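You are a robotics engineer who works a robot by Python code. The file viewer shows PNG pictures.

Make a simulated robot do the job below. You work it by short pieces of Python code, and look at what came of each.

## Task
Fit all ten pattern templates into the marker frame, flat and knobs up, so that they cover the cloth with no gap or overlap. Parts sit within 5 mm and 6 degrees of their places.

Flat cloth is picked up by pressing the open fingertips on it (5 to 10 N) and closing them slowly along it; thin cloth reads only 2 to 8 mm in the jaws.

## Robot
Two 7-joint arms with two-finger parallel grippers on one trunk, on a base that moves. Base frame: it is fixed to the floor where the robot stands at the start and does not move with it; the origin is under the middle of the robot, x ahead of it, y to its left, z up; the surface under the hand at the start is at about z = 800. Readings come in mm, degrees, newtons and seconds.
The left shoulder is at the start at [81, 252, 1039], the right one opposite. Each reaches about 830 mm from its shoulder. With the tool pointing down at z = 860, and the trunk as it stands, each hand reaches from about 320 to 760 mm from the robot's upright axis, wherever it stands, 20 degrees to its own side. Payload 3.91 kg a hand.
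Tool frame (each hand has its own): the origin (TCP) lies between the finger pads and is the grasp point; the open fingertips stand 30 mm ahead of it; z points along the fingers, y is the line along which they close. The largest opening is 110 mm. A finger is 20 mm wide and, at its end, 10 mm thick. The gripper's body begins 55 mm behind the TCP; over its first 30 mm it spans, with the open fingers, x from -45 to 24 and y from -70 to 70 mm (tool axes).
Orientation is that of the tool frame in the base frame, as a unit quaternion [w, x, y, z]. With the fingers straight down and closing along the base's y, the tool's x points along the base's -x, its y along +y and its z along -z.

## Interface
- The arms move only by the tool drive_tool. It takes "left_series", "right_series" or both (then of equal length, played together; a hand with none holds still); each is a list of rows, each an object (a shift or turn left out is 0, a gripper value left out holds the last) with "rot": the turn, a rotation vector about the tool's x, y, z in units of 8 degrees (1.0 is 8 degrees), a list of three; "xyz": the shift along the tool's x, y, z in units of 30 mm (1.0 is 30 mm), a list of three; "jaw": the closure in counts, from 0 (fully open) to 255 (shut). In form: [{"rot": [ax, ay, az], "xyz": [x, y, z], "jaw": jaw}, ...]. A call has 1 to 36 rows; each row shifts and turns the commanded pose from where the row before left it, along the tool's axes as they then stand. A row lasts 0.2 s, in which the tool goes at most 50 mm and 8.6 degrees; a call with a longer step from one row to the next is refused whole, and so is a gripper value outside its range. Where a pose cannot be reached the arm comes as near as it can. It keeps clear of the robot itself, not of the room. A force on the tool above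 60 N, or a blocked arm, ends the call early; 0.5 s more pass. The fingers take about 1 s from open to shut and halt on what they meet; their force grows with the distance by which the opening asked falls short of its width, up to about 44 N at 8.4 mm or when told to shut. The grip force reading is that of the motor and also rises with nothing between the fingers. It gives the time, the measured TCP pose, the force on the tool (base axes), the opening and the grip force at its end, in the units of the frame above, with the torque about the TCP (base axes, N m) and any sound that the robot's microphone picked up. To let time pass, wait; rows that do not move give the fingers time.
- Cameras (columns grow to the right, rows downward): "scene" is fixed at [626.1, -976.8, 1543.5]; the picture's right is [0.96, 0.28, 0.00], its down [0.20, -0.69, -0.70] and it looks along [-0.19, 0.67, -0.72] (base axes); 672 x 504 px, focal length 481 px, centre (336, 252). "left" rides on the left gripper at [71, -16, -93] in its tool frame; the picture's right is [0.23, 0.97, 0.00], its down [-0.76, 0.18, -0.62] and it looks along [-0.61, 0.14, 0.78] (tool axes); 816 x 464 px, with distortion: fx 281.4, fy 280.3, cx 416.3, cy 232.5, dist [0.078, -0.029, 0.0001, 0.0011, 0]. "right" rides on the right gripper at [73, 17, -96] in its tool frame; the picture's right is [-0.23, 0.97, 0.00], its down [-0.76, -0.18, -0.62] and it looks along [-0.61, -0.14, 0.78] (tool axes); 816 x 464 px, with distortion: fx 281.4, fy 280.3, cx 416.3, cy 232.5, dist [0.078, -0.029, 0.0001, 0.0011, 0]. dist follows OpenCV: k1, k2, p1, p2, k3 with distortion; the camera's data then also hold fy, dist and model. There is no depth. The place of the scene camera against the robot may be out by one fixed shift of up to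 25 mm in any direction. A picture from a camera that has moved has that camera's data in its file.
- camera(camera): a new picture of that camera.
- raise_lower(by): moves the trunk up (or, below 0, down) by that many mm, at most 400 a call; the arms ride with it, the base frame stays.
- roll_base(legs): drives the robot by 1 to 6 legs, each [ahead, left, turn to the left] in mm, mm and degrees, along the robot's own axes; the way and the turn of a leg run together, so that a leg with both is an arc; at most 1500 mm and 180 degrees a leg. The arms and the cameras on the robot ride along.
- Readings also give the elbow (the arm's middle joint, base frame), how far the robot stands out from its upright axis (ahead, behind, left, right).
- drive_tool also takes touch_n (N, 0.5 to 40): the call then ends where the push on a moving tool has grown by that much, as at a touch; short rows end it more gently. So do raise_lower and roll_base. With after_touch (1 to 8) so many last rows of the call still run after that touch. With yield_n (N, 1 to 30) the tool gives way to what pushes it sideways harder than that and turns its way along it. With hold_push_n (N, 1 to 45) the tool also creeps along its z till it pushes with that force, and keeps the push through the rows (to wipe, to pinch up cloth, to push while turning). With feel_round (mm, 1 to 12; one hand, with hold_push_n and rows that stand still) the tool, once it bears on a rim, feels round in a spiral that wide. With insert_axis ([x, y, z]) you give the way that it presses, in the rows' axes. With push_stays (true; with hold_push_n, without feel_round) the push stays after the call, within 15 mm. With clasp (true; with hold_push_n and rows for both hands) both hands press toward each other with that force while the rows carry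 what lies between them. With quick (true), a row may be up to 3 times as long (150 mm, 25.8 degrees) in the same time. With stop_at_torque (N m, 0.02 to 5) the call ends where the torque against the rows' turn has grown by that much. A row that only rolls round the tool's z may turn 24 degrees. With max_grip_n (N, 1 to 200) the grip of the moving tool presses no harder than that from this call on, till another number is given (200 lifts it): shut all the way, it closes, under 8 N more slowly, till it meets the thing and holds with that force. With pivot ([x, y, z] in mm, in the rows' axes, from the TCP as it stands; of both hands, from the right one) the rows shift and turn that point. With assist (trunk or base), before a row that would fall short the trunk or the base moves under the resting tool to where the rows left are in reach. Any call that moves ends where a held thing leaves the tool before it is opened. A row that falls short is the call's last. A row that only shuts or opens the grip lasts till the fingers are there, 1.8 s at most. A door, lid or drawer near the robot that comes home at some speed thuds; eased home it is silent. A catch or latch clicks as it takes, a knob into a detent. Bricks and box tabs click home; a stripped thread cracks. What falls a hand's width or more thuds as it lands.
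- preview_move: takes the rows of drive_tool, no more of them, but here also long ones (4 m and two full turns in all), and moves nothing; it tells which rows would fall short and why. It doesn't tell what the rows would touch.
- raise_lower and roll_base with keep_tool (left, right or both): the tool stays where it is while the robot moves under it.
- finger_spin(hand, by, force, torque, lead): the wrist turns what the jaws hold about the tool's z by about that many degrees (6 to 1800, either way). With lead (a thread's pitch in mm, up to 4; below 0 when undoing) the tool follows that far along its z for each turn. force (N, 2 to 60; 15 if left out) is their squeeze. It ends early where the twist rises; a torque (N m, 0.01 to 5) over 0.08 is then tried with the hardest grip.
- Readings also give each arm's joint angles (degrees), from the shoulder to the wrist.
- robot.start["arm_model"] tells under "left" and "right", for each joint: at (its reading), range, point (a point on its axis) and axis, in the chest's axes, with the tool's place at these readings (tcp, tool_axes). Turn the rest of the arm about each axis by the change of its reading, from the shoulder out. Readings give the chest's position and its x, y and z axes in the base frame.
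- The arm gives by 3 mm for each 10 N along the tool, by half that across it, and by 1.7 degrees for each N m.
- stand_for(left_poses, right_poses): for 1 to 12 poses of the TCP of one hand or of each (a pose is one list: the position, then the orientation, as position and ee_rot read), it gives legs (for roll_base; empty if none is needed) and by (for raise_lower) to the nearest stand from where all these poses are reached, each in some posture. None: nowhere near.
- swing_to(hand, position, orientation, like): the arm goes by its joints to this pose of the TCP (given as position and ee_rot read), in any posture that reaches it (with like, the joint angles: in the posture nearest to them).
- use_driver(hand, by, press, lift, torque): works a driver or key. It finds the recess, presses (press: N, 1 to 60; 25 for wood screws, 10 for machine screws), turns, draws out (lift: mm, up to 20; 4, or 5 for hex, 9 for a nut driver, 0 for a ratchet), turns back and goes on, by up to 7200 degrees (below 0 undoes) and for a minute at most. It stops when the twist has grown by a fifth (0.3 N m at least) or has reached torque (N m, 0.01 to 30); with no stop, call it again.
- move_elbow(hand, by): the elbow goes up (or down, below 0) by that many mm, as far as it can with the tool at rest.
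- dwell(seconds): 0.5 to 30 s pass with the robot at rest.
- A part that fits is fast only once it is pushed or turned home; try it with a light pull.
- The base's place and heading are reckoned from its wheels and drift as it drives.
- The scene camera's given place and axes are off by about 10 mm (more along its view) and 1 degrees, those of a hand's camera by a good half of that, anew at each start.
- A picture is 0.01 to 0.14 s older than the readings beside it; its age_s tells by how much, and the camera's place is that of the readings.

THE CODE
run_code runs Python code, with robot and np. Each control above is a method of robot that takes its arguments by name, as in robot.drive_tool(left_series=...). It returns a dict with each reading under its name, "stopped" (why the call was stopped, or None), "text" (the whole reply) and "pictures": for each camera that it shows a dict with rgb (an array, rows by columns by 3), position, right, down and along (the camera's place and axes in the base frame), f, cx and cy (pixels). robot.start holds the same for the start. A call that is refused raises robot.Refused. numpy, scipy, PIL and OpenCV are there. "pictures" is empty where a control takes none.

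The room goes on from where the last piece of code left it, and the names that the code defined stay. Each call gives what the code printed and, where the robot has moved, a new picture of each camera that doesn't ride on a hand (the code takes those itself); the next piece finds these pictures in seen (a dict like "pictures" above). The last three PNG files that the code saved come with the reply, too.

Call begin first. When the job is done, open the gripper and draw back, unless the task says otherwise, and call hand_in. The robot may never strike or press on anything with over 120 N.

Request:
begin()

```text
The code runs in /workdir/runs/start0.
t: 0.0
left_position: [495.7, -5.2, 1073.0]
left_ee_rot: [0.0, -0.001, 1.0, 0.0]
left_wrist_force: [0.9, 0.1, -0.1]
left_ft_torque: [0.0, -0.02, 0.01]
left_finger_gap: 109.8
left_grasp_force: 0.1
left_joint angles: [137.2, 5.6, -68.1, 77.4, 99.2, -115.2, 76.5]
left_elbow: [405.1, 258.9, 1126.2]
right_position: [352.5, -394.2, 1147.4]
right_ee_rot: [0.0, 0.0, 1.0, 0.0]
right_wrist_force: [0.2, 0.0, -0.4]
right_ft_torque: [0.01, 0.01, 0.03]
right_finger_gap: 110.2
right_grasp_force: 0.1
right_joint angles: [39.2, 124.1, 25.6, 107.2, 133.5, -105.0, 29.5]
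right_elbow: [88.5, -522.3, 1240.3]
trunk travel left (down, up): [-300.0, 214.0]
robot x, y, heading: [3.0, -0.7, 0.2]
stands out: [541.0, 316.0, 330.0, 600.0]
chest position: [63.0, -0.6, 1049.6]
chest axes: [[0.8328, 0.0, -0.5536], [0.0, 1.0, 0.0], [0.5536, 0.0, 0.8328]]
at 0 s; pictures: scene
```

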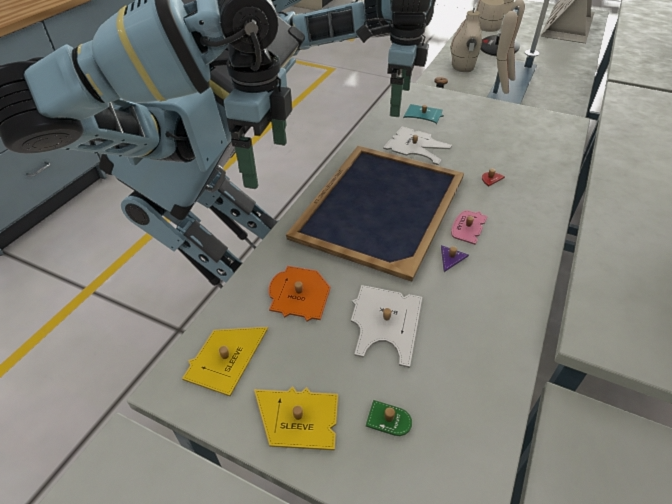

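```python
import numpy as np, cv2
from PIL import Image
print(robot.start.keys())
for c in ['left','right','scene']:
    r=robot.camera(camera=c)
    p=r['pictures'][c]
    print({k:v for k,v in p.items() if k!='rgb'})
    im=Image.fromarray(p['rgb'])
    im=im.resize((im.width*2,im.height*2),Image.LANCZOS)
    im.save(f'{c}.png')
print(r['text'])
print(robot.start['arm_model'])
```

```text
dict_keys(['stopped', 'text', 't', 'left_position', 'left_ee_rot', 'left_wrist_force', 'left_ft_torque', 'left_finger_gap', 'left_grasp_force', 'left_joint angles', 'left_elbow', 'right_position', 'right_ee_rot', 'right_wrist_force', 'right_ft_torque', 'right_finger_gap', 'right_grasp_force', 'right_joint angles', 'right_elbow', 'trunk travel left (down, up)', 'robot x, y, heading', 'stands out', 'chest position', 'chest axes', 'pictures', 'arm_model'])
{'position': array([ 426.3,  -22.1, 1165.5]), 'right': array([-2.283e-01,  9.735e-01, -3.000e-04]), 'down': array([0.7612, 0.1787, 0.6235]), 'along': array([ 0.6071,  0.1421, -0.7819]), 'f': 281.4, 'cx': 416.3, 'cy': 232.5, 'fy': 280.3, 'dist': array([ 0.078 , -0.029 ,  0.0001,  0.0011,  0.    ]), 'model': 'radial', 'age_s': 0.075}
{'position': array([ 279.6, -379.4, 1245.1]), 'right': array([0.2267, 0.9739, 0.001 ]), 'down': array([ 0.7617, -0.1779,  0.623 ]), 'along': array([ 0.6069, -0.1405, -0.7822]), 'f': 281.4, 'cx': 416.3, 'cy': 232.5, 'fy': 280.3, 'dist': array([ 0.078 , -0.029 ,  0.0001,  0.0011,  0.    ]), 'model': 'radial', 'age_s': 0.077}
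{'position': array([ 626.1, -976.8, 1543.5]), 'right': array([0.9613, 0.2754, 0.    ]), 'down': array([ 0.1969, -0.6876, -0.6989]), 'along': array([-0.1925,  0.6719, -0.7152]), 'f': 480.7, 'cx': 336.0, 'cy': 252.0, 'age_s': 0.075}
taken
{'left': {'at': [137.18, 5.61, -68.12, 77.36, 99.15, -115.17, 76.54], 'range': [[-66.0, 170.0], [-23.0, 147.0], [-147.0, 147.0], [2.0, 144.0], [-164.0, 164.0], [-115.0, 115.0], [-172.0, 172.0]], 'point': [[20.0, 182.0, 0.0], [20.0, 252.0, 0.0], [87.5, 261.8, 72.9], [238.8, 256.8, 252.5], [254.2, 179.3, 318.2], [241.9, -4.5, 416.7], [272.4, -4.5, 370.9]], 'axis': [[0.0, -1.0, 0.0], [-0.7335, 0.0, 0.6797], [-0.6764, -0.0977, -0.73], [0.7054, -0.3709, -0.604], [0.0587, 0.8798, -0.4718], [-0.8096, -0.2345, -0.5381], [-0.5536, 0.0001, 0.8328]], 'slides': [False, False, False, False, False, False, False], 'tcp': [347.1, -4.6, 258.5], 'tool_axes': [[-0.8328, -0.0018, -0.5536], [-0.0014, 1.0, -0.0011], [0.5536, -0.0001, -0.8328]]}, 'right': {'at': [39.25, 124.11, 25.61, 107.21, 133.45, -105.01, 29.53], 'range': [[-66.0, 170.0], [-23.0, 147.0], [-147.0, 147.0], [2.0, 144.0], [-164.0, 164.0], [-115.0, 115.0], [-172.0, 172.0]], 'point': [[20.0, -182.0, 0.0], [20.0, -252.0, 0.0], [-15.4, -334.7, 43.4], [-83.9, -520.3, 170.0], [-35.2, -495.0, 256.9], [80.9, -395.5, 399.2], [111.4, -395.5, 353.4]], 'axis': [[0.0, -1.0, 0.0], [-0.7744, 0.0, -0.6326], [-0.3548, -0.828, 0.4343], [-0.8071, 0.5057, 0.3048], [0.5558, 0.4764, 0.6812], [0.4104, -0.8699, 0.2735], [0.5543, -0.0002, -0.8323]], 'slides': [False, False, False, False, False, False, False], 'tcp': [186.2, -395.5, 241.1], 'tool_axes': [[-0.8323, -0.0005, -0.5543], [-0.0003, 1.0, -0.0004], [0.5543, -0.0002, -0.8323]]}}
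at 0 s; pictures: left.png, right.png, scene.png
```

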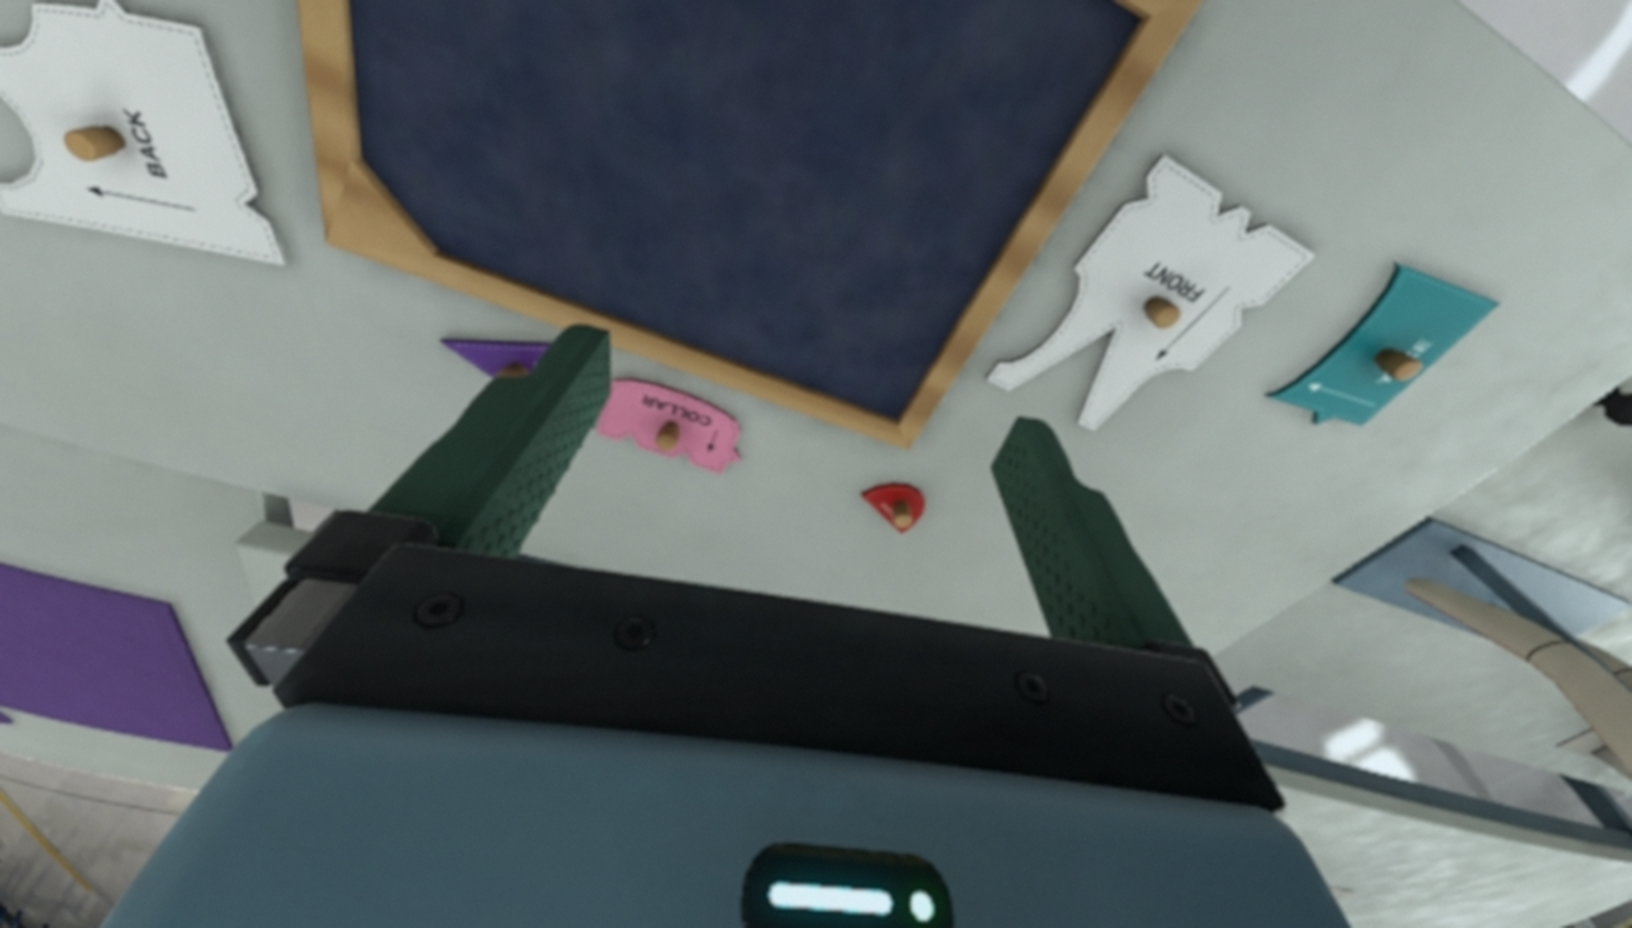

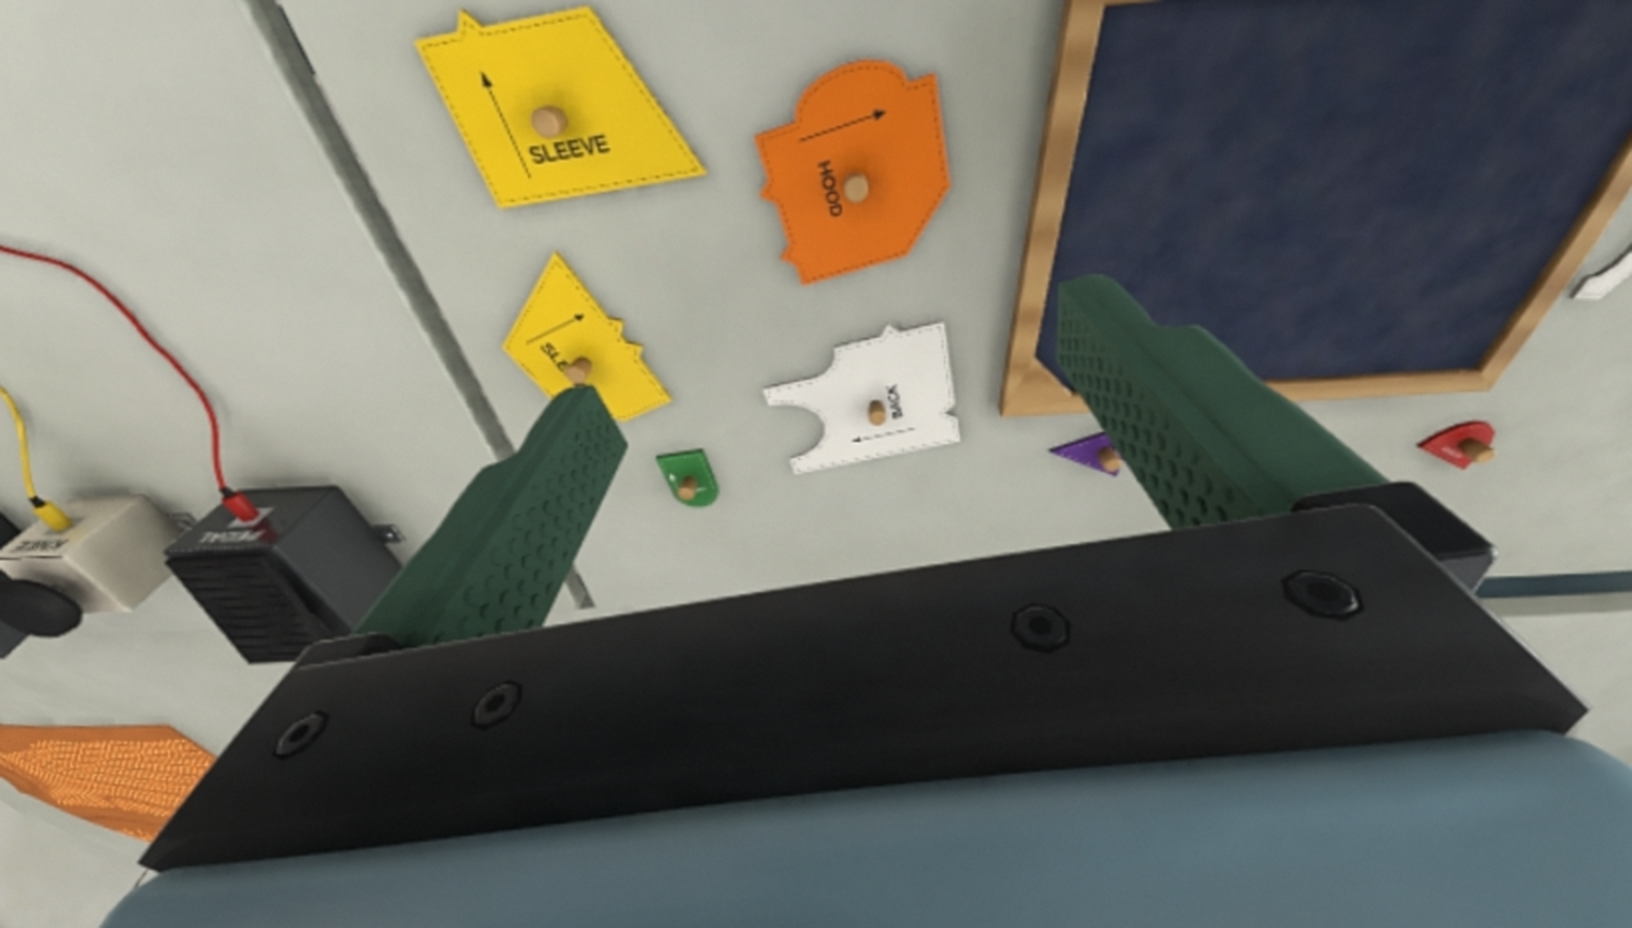

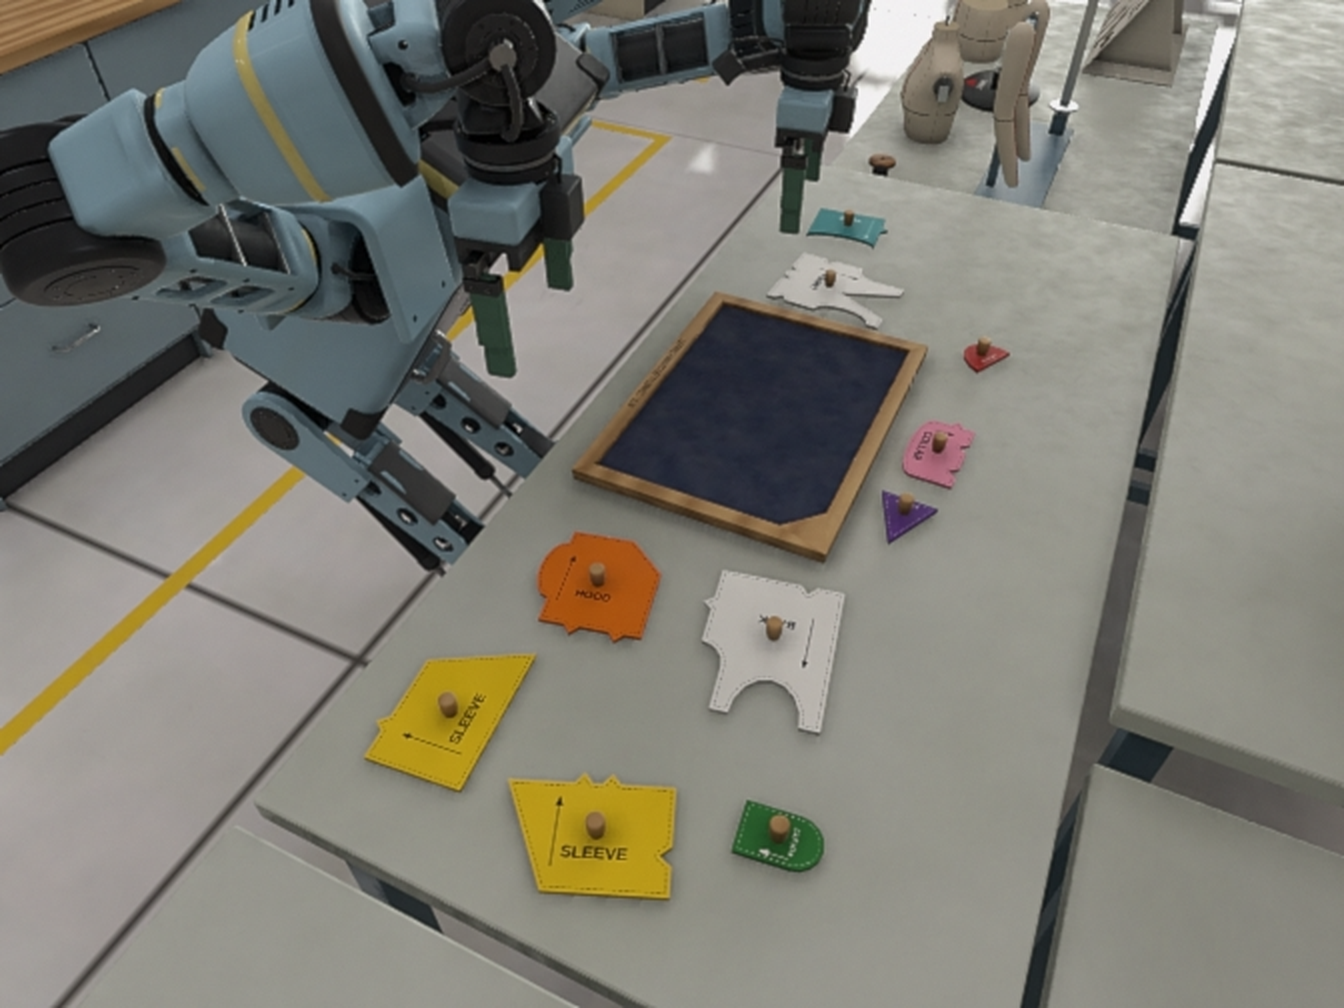

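```python
from scipy.spatial.transform import Rotation as Rot
import time, pickle
def q2R(q): return Rot.from_quat([q[1],q[2],q[3],q[0]]).as_matrix()
def R2q(R):
    q=Rot.from_matrix(R).as_quat(); return [float(q[3]),float(q[0]),float(q[1]),float(q[2])]
def proj(p,P):
    P=np.asarray(P,float); d=P-p['position']
    X=d@p['right'];Y=d@p['down'];Z=d@p['along']
    x=X/Z;y=Y/Z
    r2=x*x+y*y
    if 'dist' in p:
        k1,k2,p1,p2,k3=p['dist']
        s=1+k1*r2+k2*r2*r2+k3*r2**3
        xd=x*s+2*p1*x*y+p2*(r2+2*x*x); yd=y*s+p1*(r2+2*y*y)+2*p2*x*y
    else: xd,yd=x,y
    u=p['f']*xd+p['cx']; v=p.get('fy',p['f'])*yd+p['cy']
    bad=(Z<=1)|(r2>3.3)
    u=np.where(bad,-1e4,u); v=np.where(bad,-1e4,v)
    return np.stack([u,v],-1)
def ray(p,uv):
    uv=np.asarray(uv,float).reshape(-1,2)
    K=np.array([[p['f'],0,p['cx']],[0,p.get('fy',p['f']),p['cy']],[0,0,1]])
    n=cv2.undistortPointsIter(uv.reshape(-1,1,2),K,np.array(p.get('dist',np.zeros(5)),float),None,None,(3,50,1e-9)).reshape(-1,2)
    return n[:,:1]*p['right']+n[:,1:]*p['down']+p['along']
def back(p,uv,z):
    d=ray(p,uv); t=(z-p['position'][2])/d[:,2]
    return p['position']+d*t[:,None]
# ortho: image up = +x, image left = +y
def ortho(p,x0,x1,y0,y1,z,s=1.0,interp=cv2.INTER_CUBIC):
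    H=int(round((x1-x0)*s));W=int(round((y1-y0)*s))
    xs=x1-(np.arange(H)+.5)/s; ys=y1-(np.arange(W)+.5)/s
    X,Y=np.meshgrid(xs,ys,indexing='ij')
    uv=proj(p,np.stack([X,Y,np.full_like(X,z)],-1)).astype(np.float32)
    return cv2.remap(p['rgb'],uv[...,0],uv[...,1],interp)
def grid(im,x0,x1,y0,y1,s,step=50):
    im=im.copy()
    for x in np.arange(np.ceil(x0/step)*step,x1,step):
        r=int((x1-x)*s); cv2.line(im,(0,r),(12,r),(255,0,0),1); cv2.putText(im,str(int(x)),(14,r+4),0,0.4,(255,0,0),1)
        for y in np.arange(np.ceil(y0/step)*step,y1,step):
            c=int((y1-y)*s); cv2.drawMarker(im,(c,r),(255,0,0),cv2.MARKER_CROSS,5,1)
    for y in np.arange(np.ceil(y0/step)*step,y1,step):
        c=int((y1-y)*s); cv2.putText(im,str(int(y)),(c-14,12),0,0.4,(255,0,0),1)
    return im
def save(im,n): Image.fromarray(im).save(n)
P0={c:robot.camera(camera=c)['pictures'][c] for c in ['left','right','scene']}
B=(200,850,-700,550)
for c in P0: save(grid(ortho(P0[c],*B,803,1.2),*B,1.2),f'o_{c}.png')
```

```text
at 0 s; pictures: o_left.png, o_right.png, o_scene.png
```

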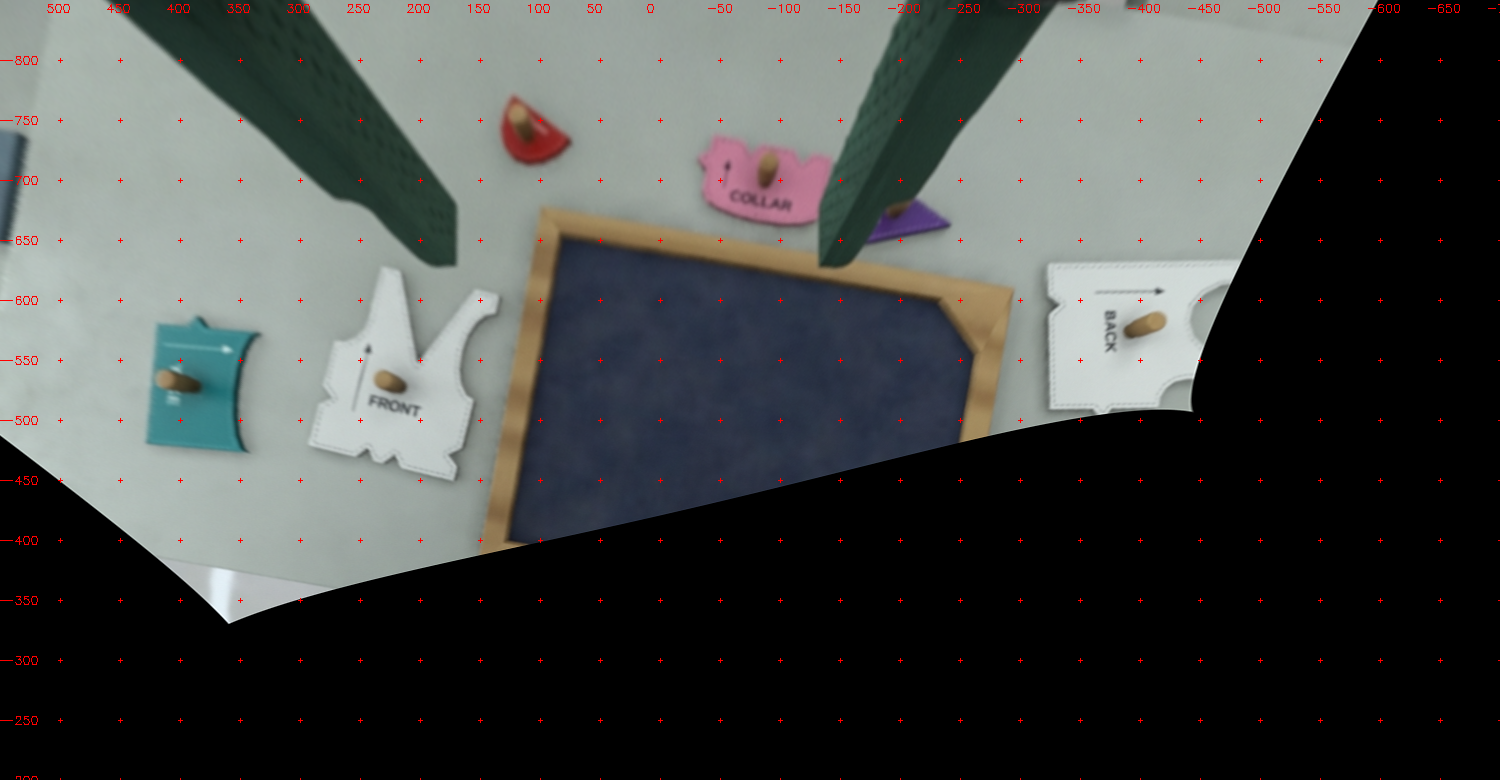

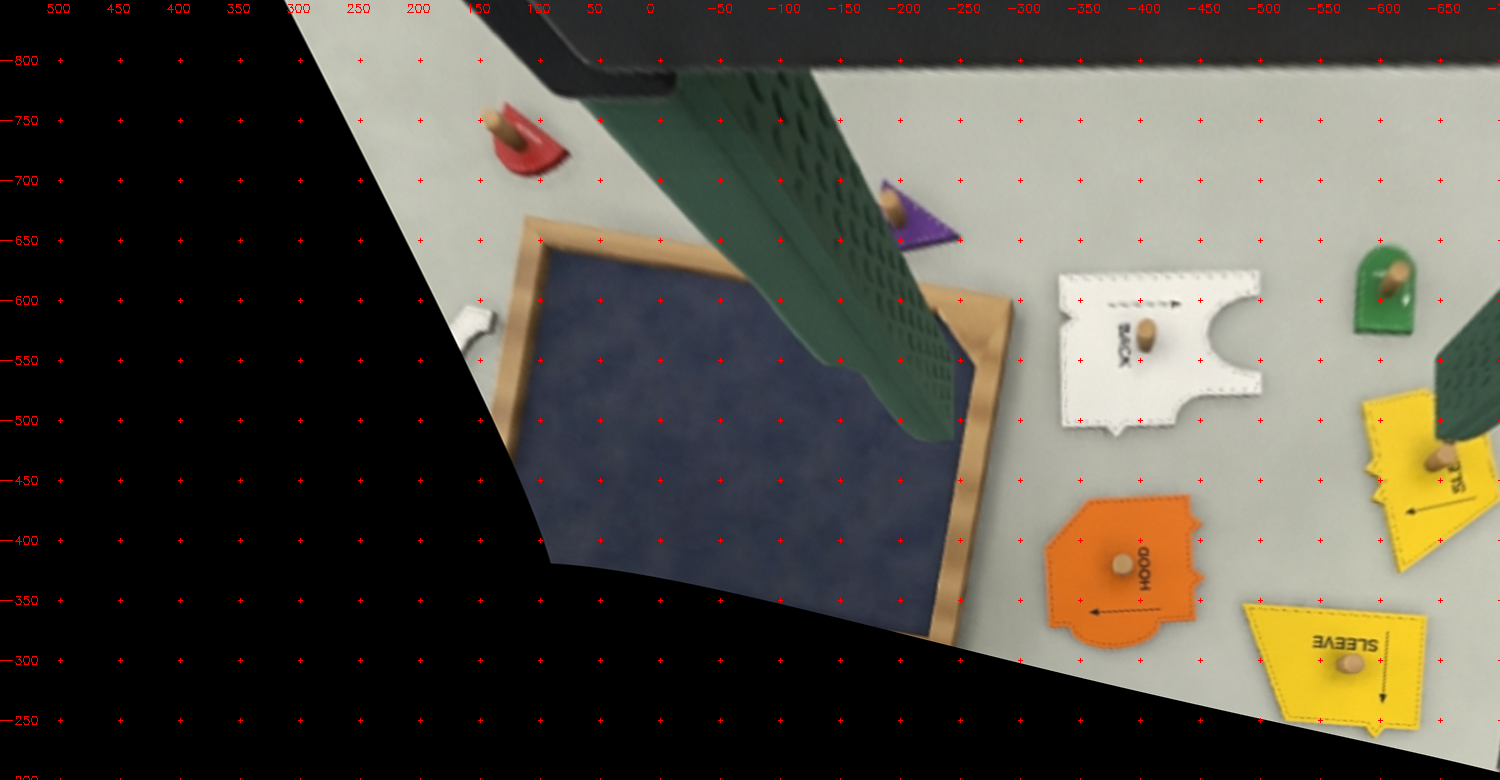

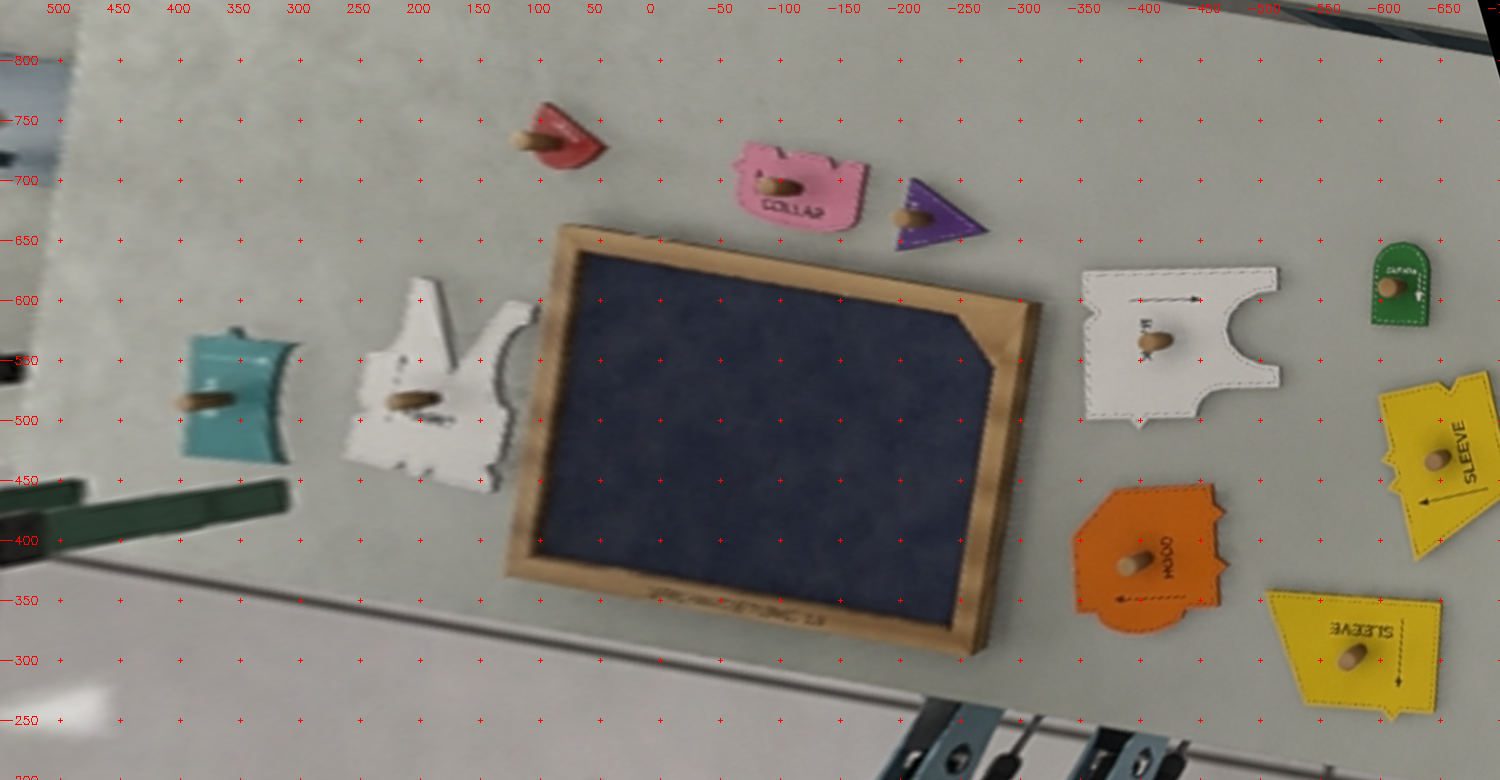

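```python
from scipy.spatial.transform import Slerp
LAST=dict(robot.start)
def upd(r):
    for k,v in r.items():
        if k!='pictures': LAST[k]=v
    return r
def pose(h): return np.array(LAST[h+'_position'],float), q2R(LAST[h+'_ee_rot'])
RD=np.diag([-1.,1,-1])
def Rz(a): return Rot.from_euler('z',a,degrees=True).as_matrix()
def Rdown(yaw): return Rz(yaw)@RD
def yaw_of(R): return np.degrees(np.arctan2(-R[1,0],-R[0,0]))
def mkrows(p0,R0,p1,R1,vs=35,rs=7.5,rv=None,nmin=1):
    if rv is None: rv=Rot.from_matrix(R0.T@R1).as_rotvec()
    n=max(nmin,int(np.ceil(max(np.linalg.norm(p1-p0)/vs,np.degrees(np.linalg.norm(rv))/rs))))
    rows=[];R=R0.copy();dR=Rot.from_rotvec(rv/n).as_matrix()
    for i in range(n):
        rows.append({'xyz':(R.T@((p1-p0)/n)/30).tolist(),'rot':(np.degrees(rv/n)/8).tolist()})
        R=R@dR
    return rows
def st(h):
    p,R=pose(h)
    tilt=np.degrees(np.arccos(-R[2,2]))
    return f"{h} p={p.round(1)} yaw={yaw_of(R):.2f} tilt={tilt:.2f} F={LAST[h+'_wrist_force']} T={LAST[h+'_ft_torque']} gap={LAST[h+'_finger_gap']} gf={LAST[h+'_grasp_force']} q={np.round(LAST[h+'_joint angles']).astype(int).tolist()} stop={LAST['stopped']}"
def drive(h,rows,**kw):
    return upd(robot.drive_tool(**{h+'_series':rows},**kw))
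def preview(h,p1,R1):
    p0,R0=pose(h)
    r=robot.preview_move(**{h+'_series':mkrows(p0,R0,np.array(p1,float),R1,vs=60,rs=12)})
    return r['text']
def move(h,p1,R1,vs=35,rs=7.5,**kw):
    p0,R0=pose(h); rows=mkrows(p0,R0,np.array(p1,float),R1,vs,rs)
    for i in range(0,len(rows),36):
        r=drive(h,rows[i:i+36],**kw)
        if r['stopped']: print('STOP',r['stopped']); break
    return r
SHOTS=[]
def shot(h,tag=''):
    r=upd(robot.camera(camera=h)); p=dict(r['pictures'][h]); p['hand']=h;p['tag']=tag
    if h!='scene': p['tp'],p['tR']=pose(h); p['gap']=LAST[h+'_finger_gap']
    SHOTS.append(p); return p
print(preview('right',[400,-420,980],Rdown(0)))
r=move('right',[400,-420,980],Rdown(0))
print(r['text']); print(r['pictures'].keys())
p=shot('right'); save(cv2.resize(p['rgb'],None,fx=2,fy=2,interpolation=cv2.INTER_CUBIC),'a.png')
print(p['position'],p['tp'],LAST['right_ee_rot'])
print(p['tR'].T@(p['position']-p['tp']), p['tR'].T@p['right'],p['tR'].T@p['down'],p['tR'].T@p['along'])
```

```text
every row is in reach
t: 1.7
left_position: [495.7, -5.2, 1073.0]
left_ee_rot: [0.0, -0.001, 1.0, 0.0]
left_wrist_force: [0.2, 0.3, 0.4]
left_ft_torque: [-0.01, 0.0, 0.0]
left_finger_gap: 109.8
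left_grasp_force: 0.1
left_joint angles: [137.2, 5.6, -68.1, 77.4, 99.1, -115.2, 76.5]
left_elbow: [405.1, 258.9, 1126.2]
right_position: [400.1, -420.5, 979.8]
right_ee_rot: [0.0, 0.0, 1.0, 0.0]
right_wrist_force: [-1.0, -0.1, -0.1]
right_ft_torque: [-0.02, 0.0, 0.01]
right_finger_gap: 110.2
right_grasp_force: 0.0
right_joint angles: [28.3, 112.8, 15.0, 117.5, 114.3, -87.4, 30.9]
right_elbow: [119.5, -555.9, 1168.6]
right joints allow a turn about the tool's z of: [160.0, -200.0]
trunk travel left (down, up): [-300.0, 214.0]
robot x, y, heading: [3.0, -0.7, 0.2]
stands out: [541.0, 316.0, 330.0, 634.0]
chest position: [63.0, -0.6, 1049.6]
chest axes: [[0.8328, 0.0, -0.5535], [0.0, 1.0, 0.0], [0.5535, 0.0, 0.8328]]
dict_keys([])
[ 326.  -404.1 1076.3] [ 400.1 -420.5  979.8] [0.0, 0.0, 1.0, 0.0]
[ 74.1  16.4 -96.5] [-2.270e-01  9.739e-01 -2.000e-04] [-0.7622 -0.1778 -0.6224] [-0.6062 -0.1412  0.7828]
at 2 s; pictures: scene, a.png
```

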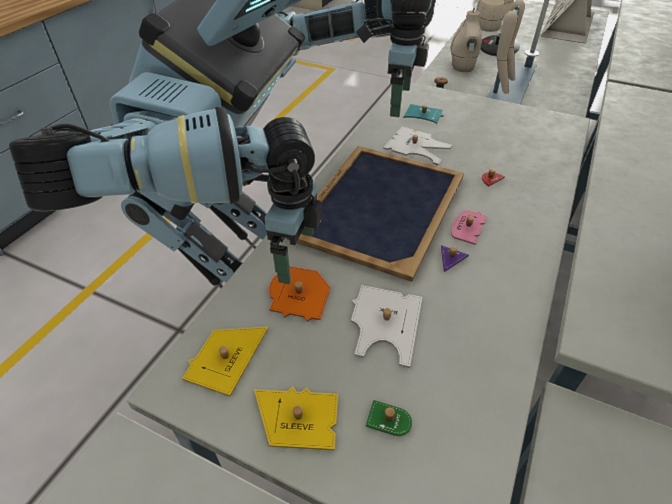

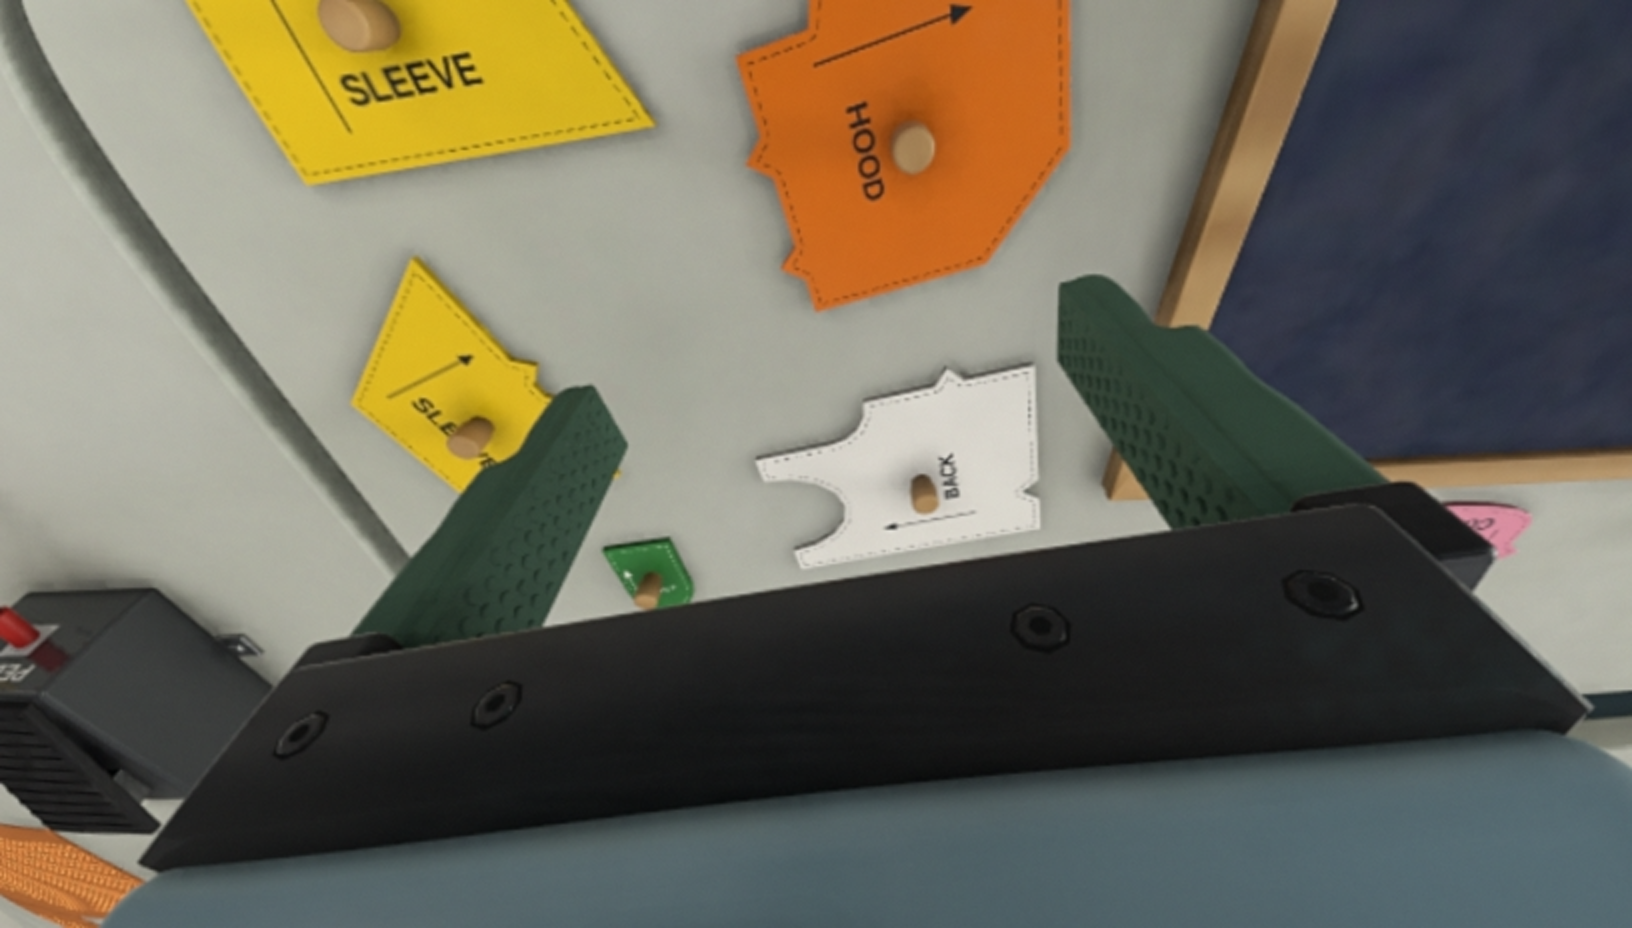

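```python
def survey(h,lst,tag):
    for (x,y,z,a) in lst:
        t=preview(h,[x,y,z],Rdown(a))
        if 'every row is in reach' not in t: print((x,y,z,a),'SKIP',t[:300]); continue
        move(h,[x,y,z],Rdown(a)); p=shot(h,tag)
        print(len(SHOTS)-1,(x,y,z,a),st(h),'cam',(p['tR'].T@(p['position']-p['tp'])).round(1))
def sheet(ids,n,cols=3,sc=0.66):
    ims=[cv2.resize(SHOTS[i]['rgb'],None,fx=sc,fy=sc,interpolation=cv2.INTER_AREA).copy() for i in ids]
    for i,im in zip(ids,ims): cv2.putText(im,str(i),(5,im.shape[0]-8),0,0.8,(255,255,0),2)
    while len(ims)%cols: ims.append(np.zeros_like(ims[0]))
    save(np.vstack([np.hstack(ims[i:i+cols]) for i in range(0,len(ims),cols)]),n)
survey('right',[(370,-385,920,0),(300,-560,920,0),(460,-640,920,0),(600,-590,920,0),(560,-410,920,0),(560,-410,920,60),(560,-410,920,-60),(480,-520,980,-90),(380,-390,920,-90),(310,-570,920,-90),(465,-645,920,-90),(480,-520,980,-150)],'R1')
sheet(range(1,len(SHOTS)),'a.png')
```

```text
1 (370, -385, 920, 0) right p=[ 370.8 -386.3  922.7] yaw=0.00 tilt=0.16 F=[0.0, -0.2, 0.0] T=[-0.02, -0.01, -0.04] gap=110.2 gf=0.2 q=[28, 109, 10, 130, 107, -81, 41] stop=None cam [ 73.9  17.  -94. ]
2 (300, -560, 920, 0) right p=[ 298.1 -560.1  918.3] yaw=-0.00 tilt=0.16 F=[-0.1, 0.0, 0.7] T=[0.02, 0.01, -0.01] gap=110.2 gf=0.0 q=[73, 122, -48, 118, 110, -75, 2] stop=None cam [ 74.1  18.  -94.5]
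3 (460, -640, 920, 0) right p=[ 460.2 -639.3  917. ] yaw=0.00 tilt=0.36 F=[0.1, -0.6, 0.4] T=[0.04, 0.02, -0.01] gap=110.2 gf=0.0 q=[84, 72, -22, 74, 69, -115, -10] stop=None cam [ 72.9  17.6 -97.5]
4 (600, -590, 920, 0) right p=[ 601.  -588.9  922. ] yaw=0.11 tilt=0.36 F=[-0.6, 0.1, 0.4] T=[-0.01, 0.01, -0.01] gap=110.2 gf=0.0 q=[118, 47, -48, 38, 57, -109, -16] stop=None cam [ 72.5  17.9 -95.6]
5 (560, -410, 920, 0) right p=[ 559.6 -409.2  917.5] yaw=0.00 tilt=0.51 F=[0.2, -1.1, 0.7] T=[0.0, 0.0, -0.02] gap=110.2 gf=0.1 q=[114, 57, -63, 86, 83, -108, 27] stop=None cam [ 73.2  15.9 -95.5]
6 (560, -410, 920, 60) right p=[ 562.  -411.4  920.8] yaw=60.26 tilt=0.16 F=[0.2, -0.9, -0.4] T=[-0.01, -0.05, -0.01] gap=110.2 gf=0.0 q=[114, 57, -63, 85, 83, -108, -34] stop=None cam [ 72.9  18.5 -96.8]
7 (560, -410, 920, -60) right p=[ 559.5 -410.5  922.1] yaw=-60.51 tilt=0.26 F=[0.1, -0.5, 0.1] T=[-0.03, 0.03, -0.01] gap=110.2 gf=0.0 q=[115, 57, -65, 86, 84, -108, 87] stop=None cam [ 72.9  16.  -95.1]
8 (480, -520, 980, -90) right p=[ 480.8 -518.8  978.8] yaw=-89.51 tilt=0.49 F=[-0.6, -1.1, 1.1] T=[0.03, 0.01, 0.04] gap=110.2 gf=0.1 q=[116, 73, -58, 90, 87, -114, 105] stop=None cam [ 72.6  15.9 -96.3]
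9 (380, -390, 920, -90) right p=[ 379.5 -392.8  919.6] yaw=-90.16 tilt=0.00 F=[0.1, -0.2, 0.0] T=[-0.03, -0.02, 0.01] gap=110.2 gf=0.1 q=[106, 83, -58, 128, 98, -103, 135] stop=None cam [ 73.9  14.8 -96. ]
10 (310, -570, 920, -90) right p=[ 309.8 -568.3  919.8] yaw=-90.00 tilt=0.16 F=[0.7, -0.5, 0.1] T=[0.03, -0.01, 0.02] gap=110.2 gf=0.0 q=[108, 109, -66, 114, 99, -96, 97] stop=None cam [ 72.9  15.7 -95.9]
11 (465, -645, 920, -90) right p=[ 464.4 -643.5  919.7] yaw=-90.16 tilt=0.49 F=[0.2, 0.0, 0.4] T=[-0.01, 0.0, -0.02] gap=110.2 gf=0.1 q=[105, 78, -55, 72, 81, -106, 82] stop=None cam [ 72.7  14.6 -96.1]
12 (480, -520, 980, -150) right p=[ 479.5 -519.1  981.5] yaw=-149.98 tilt=0.41 F=[0.2, 0.5, 0.6] T=[0.0, -0.02, 0.0] gap=110.2 gf=0.1 q=[115, 73, -56, 90, 86, -116, 165] stop=None cam [ 71.5  16.2 -94.2]
at 24 s; pictures: scene, a.png
```

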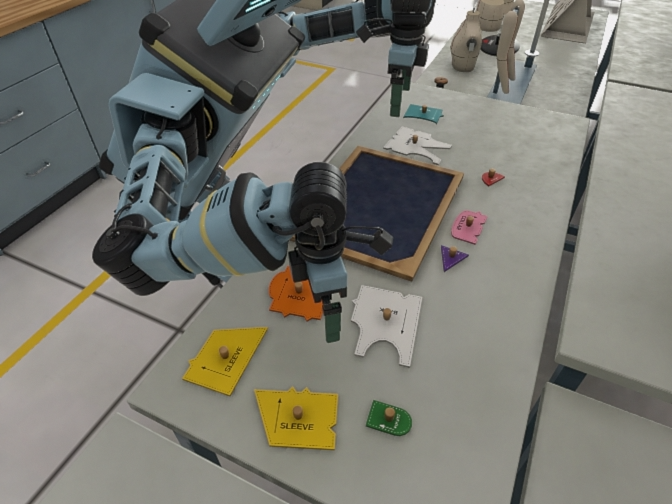

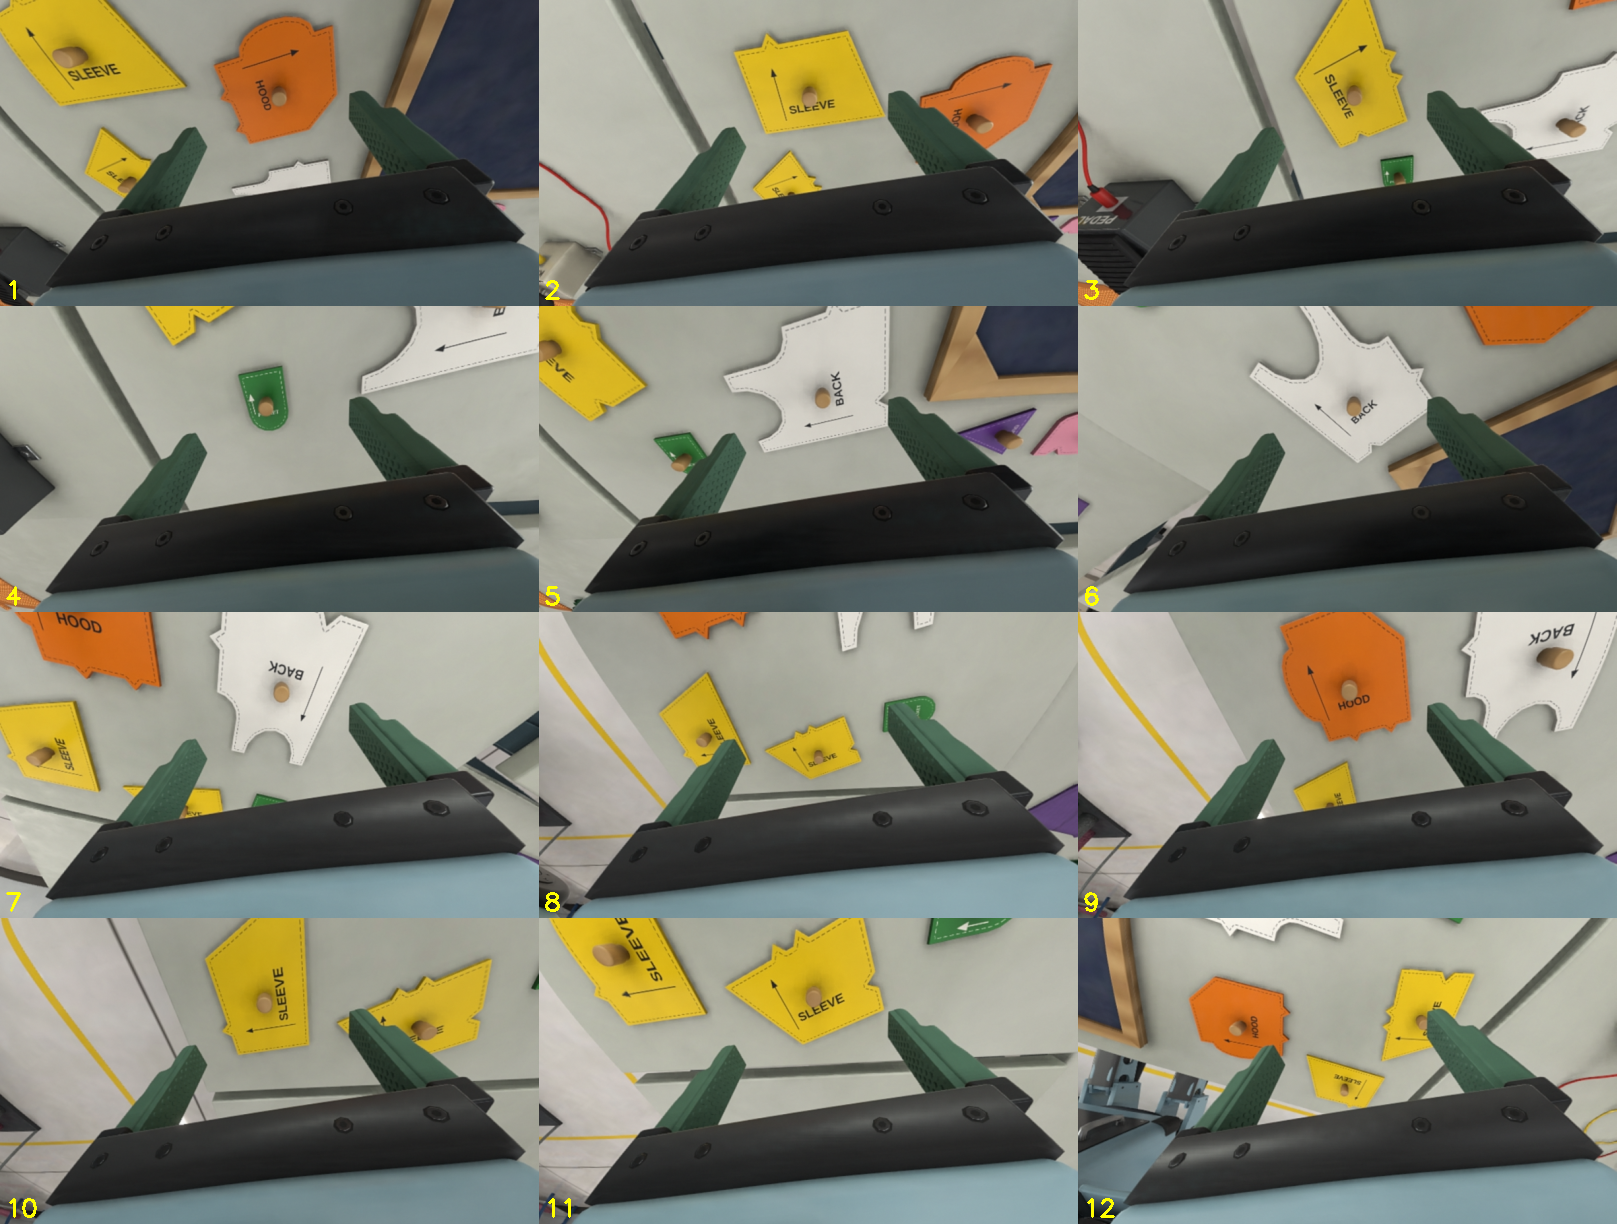

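```python
def camR(p): return np.stack([p['right'],p['down'],p['along']],1)
Rs=[s['tR'].T@camR(s) for s in SHOTS]
Rm=Rot.from_matrix(np.array(Rs)).mean()
print(Rm.as_matrix().round(4))
ts=np.array([s['tR'].T@(s['position']-s['tp']) for s in SHOTS]); print(ts.mean(0),ts.std(0))
tg=[(400,-420,980,0),(370,-385,920,0),(300,-560,920,0),(460,-640,920,0),(600,-590,920,0),(560,-410,920,0),(560,-410,920,60),(560,-410,920,-60),(480,-520,980,-90),(380,-390,920,-90),(310,-570,920,-90),(465,-645,920,-90),(480,-520,980,-150)]
prev=None
for s,t in zip(SHOTS,tg):
    Rt=camR(s)@Rm.as_matrix().T
    tp=s['position']-Rt@np.array([73,17,-96.])
    e=Rot.from_matrix(Rt@Rdown(t[3]).T).as_rotvec(degrees=True)
    e2=Rot.from_matrix(s['tR']@Rdown(t[3]).T).as_rotvec(degrees=True)
    print('cam-tg',(tp-t[:3]).round(1),'read-tg',(s['tp']-t[:3]).round(1),'read-cam',(s['tp']-tp).round(1),'rot',e.round(2),e2.round(2))
```

```text
[[-2.273e-01 -7.613e-01 -6.073e-01]
 [ 9.738e-01 -1.778e-01 -1.416e-01]
 [-2.000e-04 -6.236e-01  7.818e-01]]
[ 73.09485944  16.50030388 -95.68464101] [0.7263621  1.17111138 0.98153214]
cam-tg [-1.1 -1.1  0.2] read-tg [ 0.1 -0.5 -0.2] read-cam [ 1.2  0.6 -0.4] rot [0.02 0.09 0.02] [0. 0. 0.]
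cam-tg [-0.1 -1.3  0.7] read-tg [ 0.8 -1.3  2.7] read-cam [ 0.9 -0.   2. ] rot [-0.13 -0.12  0.02] [-0.11 -0.11  0.  ]
cam-tg [-3.1  1.  -3.3] read-tg [-1.9 -0.1 -1.7] read-cam [ 1.2 -1.1  1.6] rot [ 0.15 -0.05  0.05] [ 0.11 -0.11  0.  ]
cam-tg [ 0.1  1.1 -1.7] read-tg [ 0.2  0.7 -3. ] read-cam [ 0.1 -0.4 -1.3] rot [ 0.31  0.24 -0.06] [0.34 0.11 0.  ]
cam-tg [1.4 1.7 1.6] read-tg [1.  1.1 2. ] read-cam [-0.4 -0.6  0.4] rot [-0.17  0.33  0.01] [-0.11  0.34  0.11]
cam-tg [-0.8 -0.2 -3.2] read-tg [-0.4  0.8 -2.5] read-cam [0.4 1.  0.7] rot [-0.18 -0.38 -0.02] [-0.23 -0.46  0.  ]
cam-tg [ 0.9 -0.7  1.7] read-tg [ 2.  -1.4  0.8] read-cam [ 1.1 -0.7 -0.9] rot [0.01 0.03 0.24] [0.04 0.16 0.26]
cam-tg [-1.  -1.3  1.4] read-tg [-0.5 -0.5  2.1] read-cam [0.5 0.8 0.7] rot [-0.12  0.17 -0.42] [ 0.02  0.26 -0.51]
cam-tg [-0.5  0.8 -0.9] read-tg [ 0.8  1.2 -1.2] read-cam [ 1.3  0.4 -0.3] rot [-0.02 -0.49  0.28] [ 0.   -0.49  0.49]
cam-tg [-2.6 -2.1 -0.2] read-tg [-0.5 -2.8 -0.4] read-cam [ 2.1 -0.7 -0.2] rot [-0.15  0.06 -0.04] [ 0.    0.   -0.16]
cam-tg [-1.5  1.6 -0.3] read-tg [-0.2  1.7 -0.2] read-cam [1.3 0.1 0.1] rot [ 0.18  0.   -0.01] [ 0.16  0.   -0.  ]
cam-tg [-2.9  1.3 -0.2] read-tg [-0.6  1.5 -0.3] read-cam [ 2.3  0.2 -0.1] rot [ 0.05  0.45 -0.11] [-0.    0.49 -0.16]
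cam-tg [-2.1  0.5 -0.3] read-tg [-0.5  0.9  1.5] read-cam [1.6 0.4 1.8] rot [-0.42 -0.37  0.09] [-0.27 -0.31  0.02]
at 24 s; pictures: none, as the robot has not moved
```

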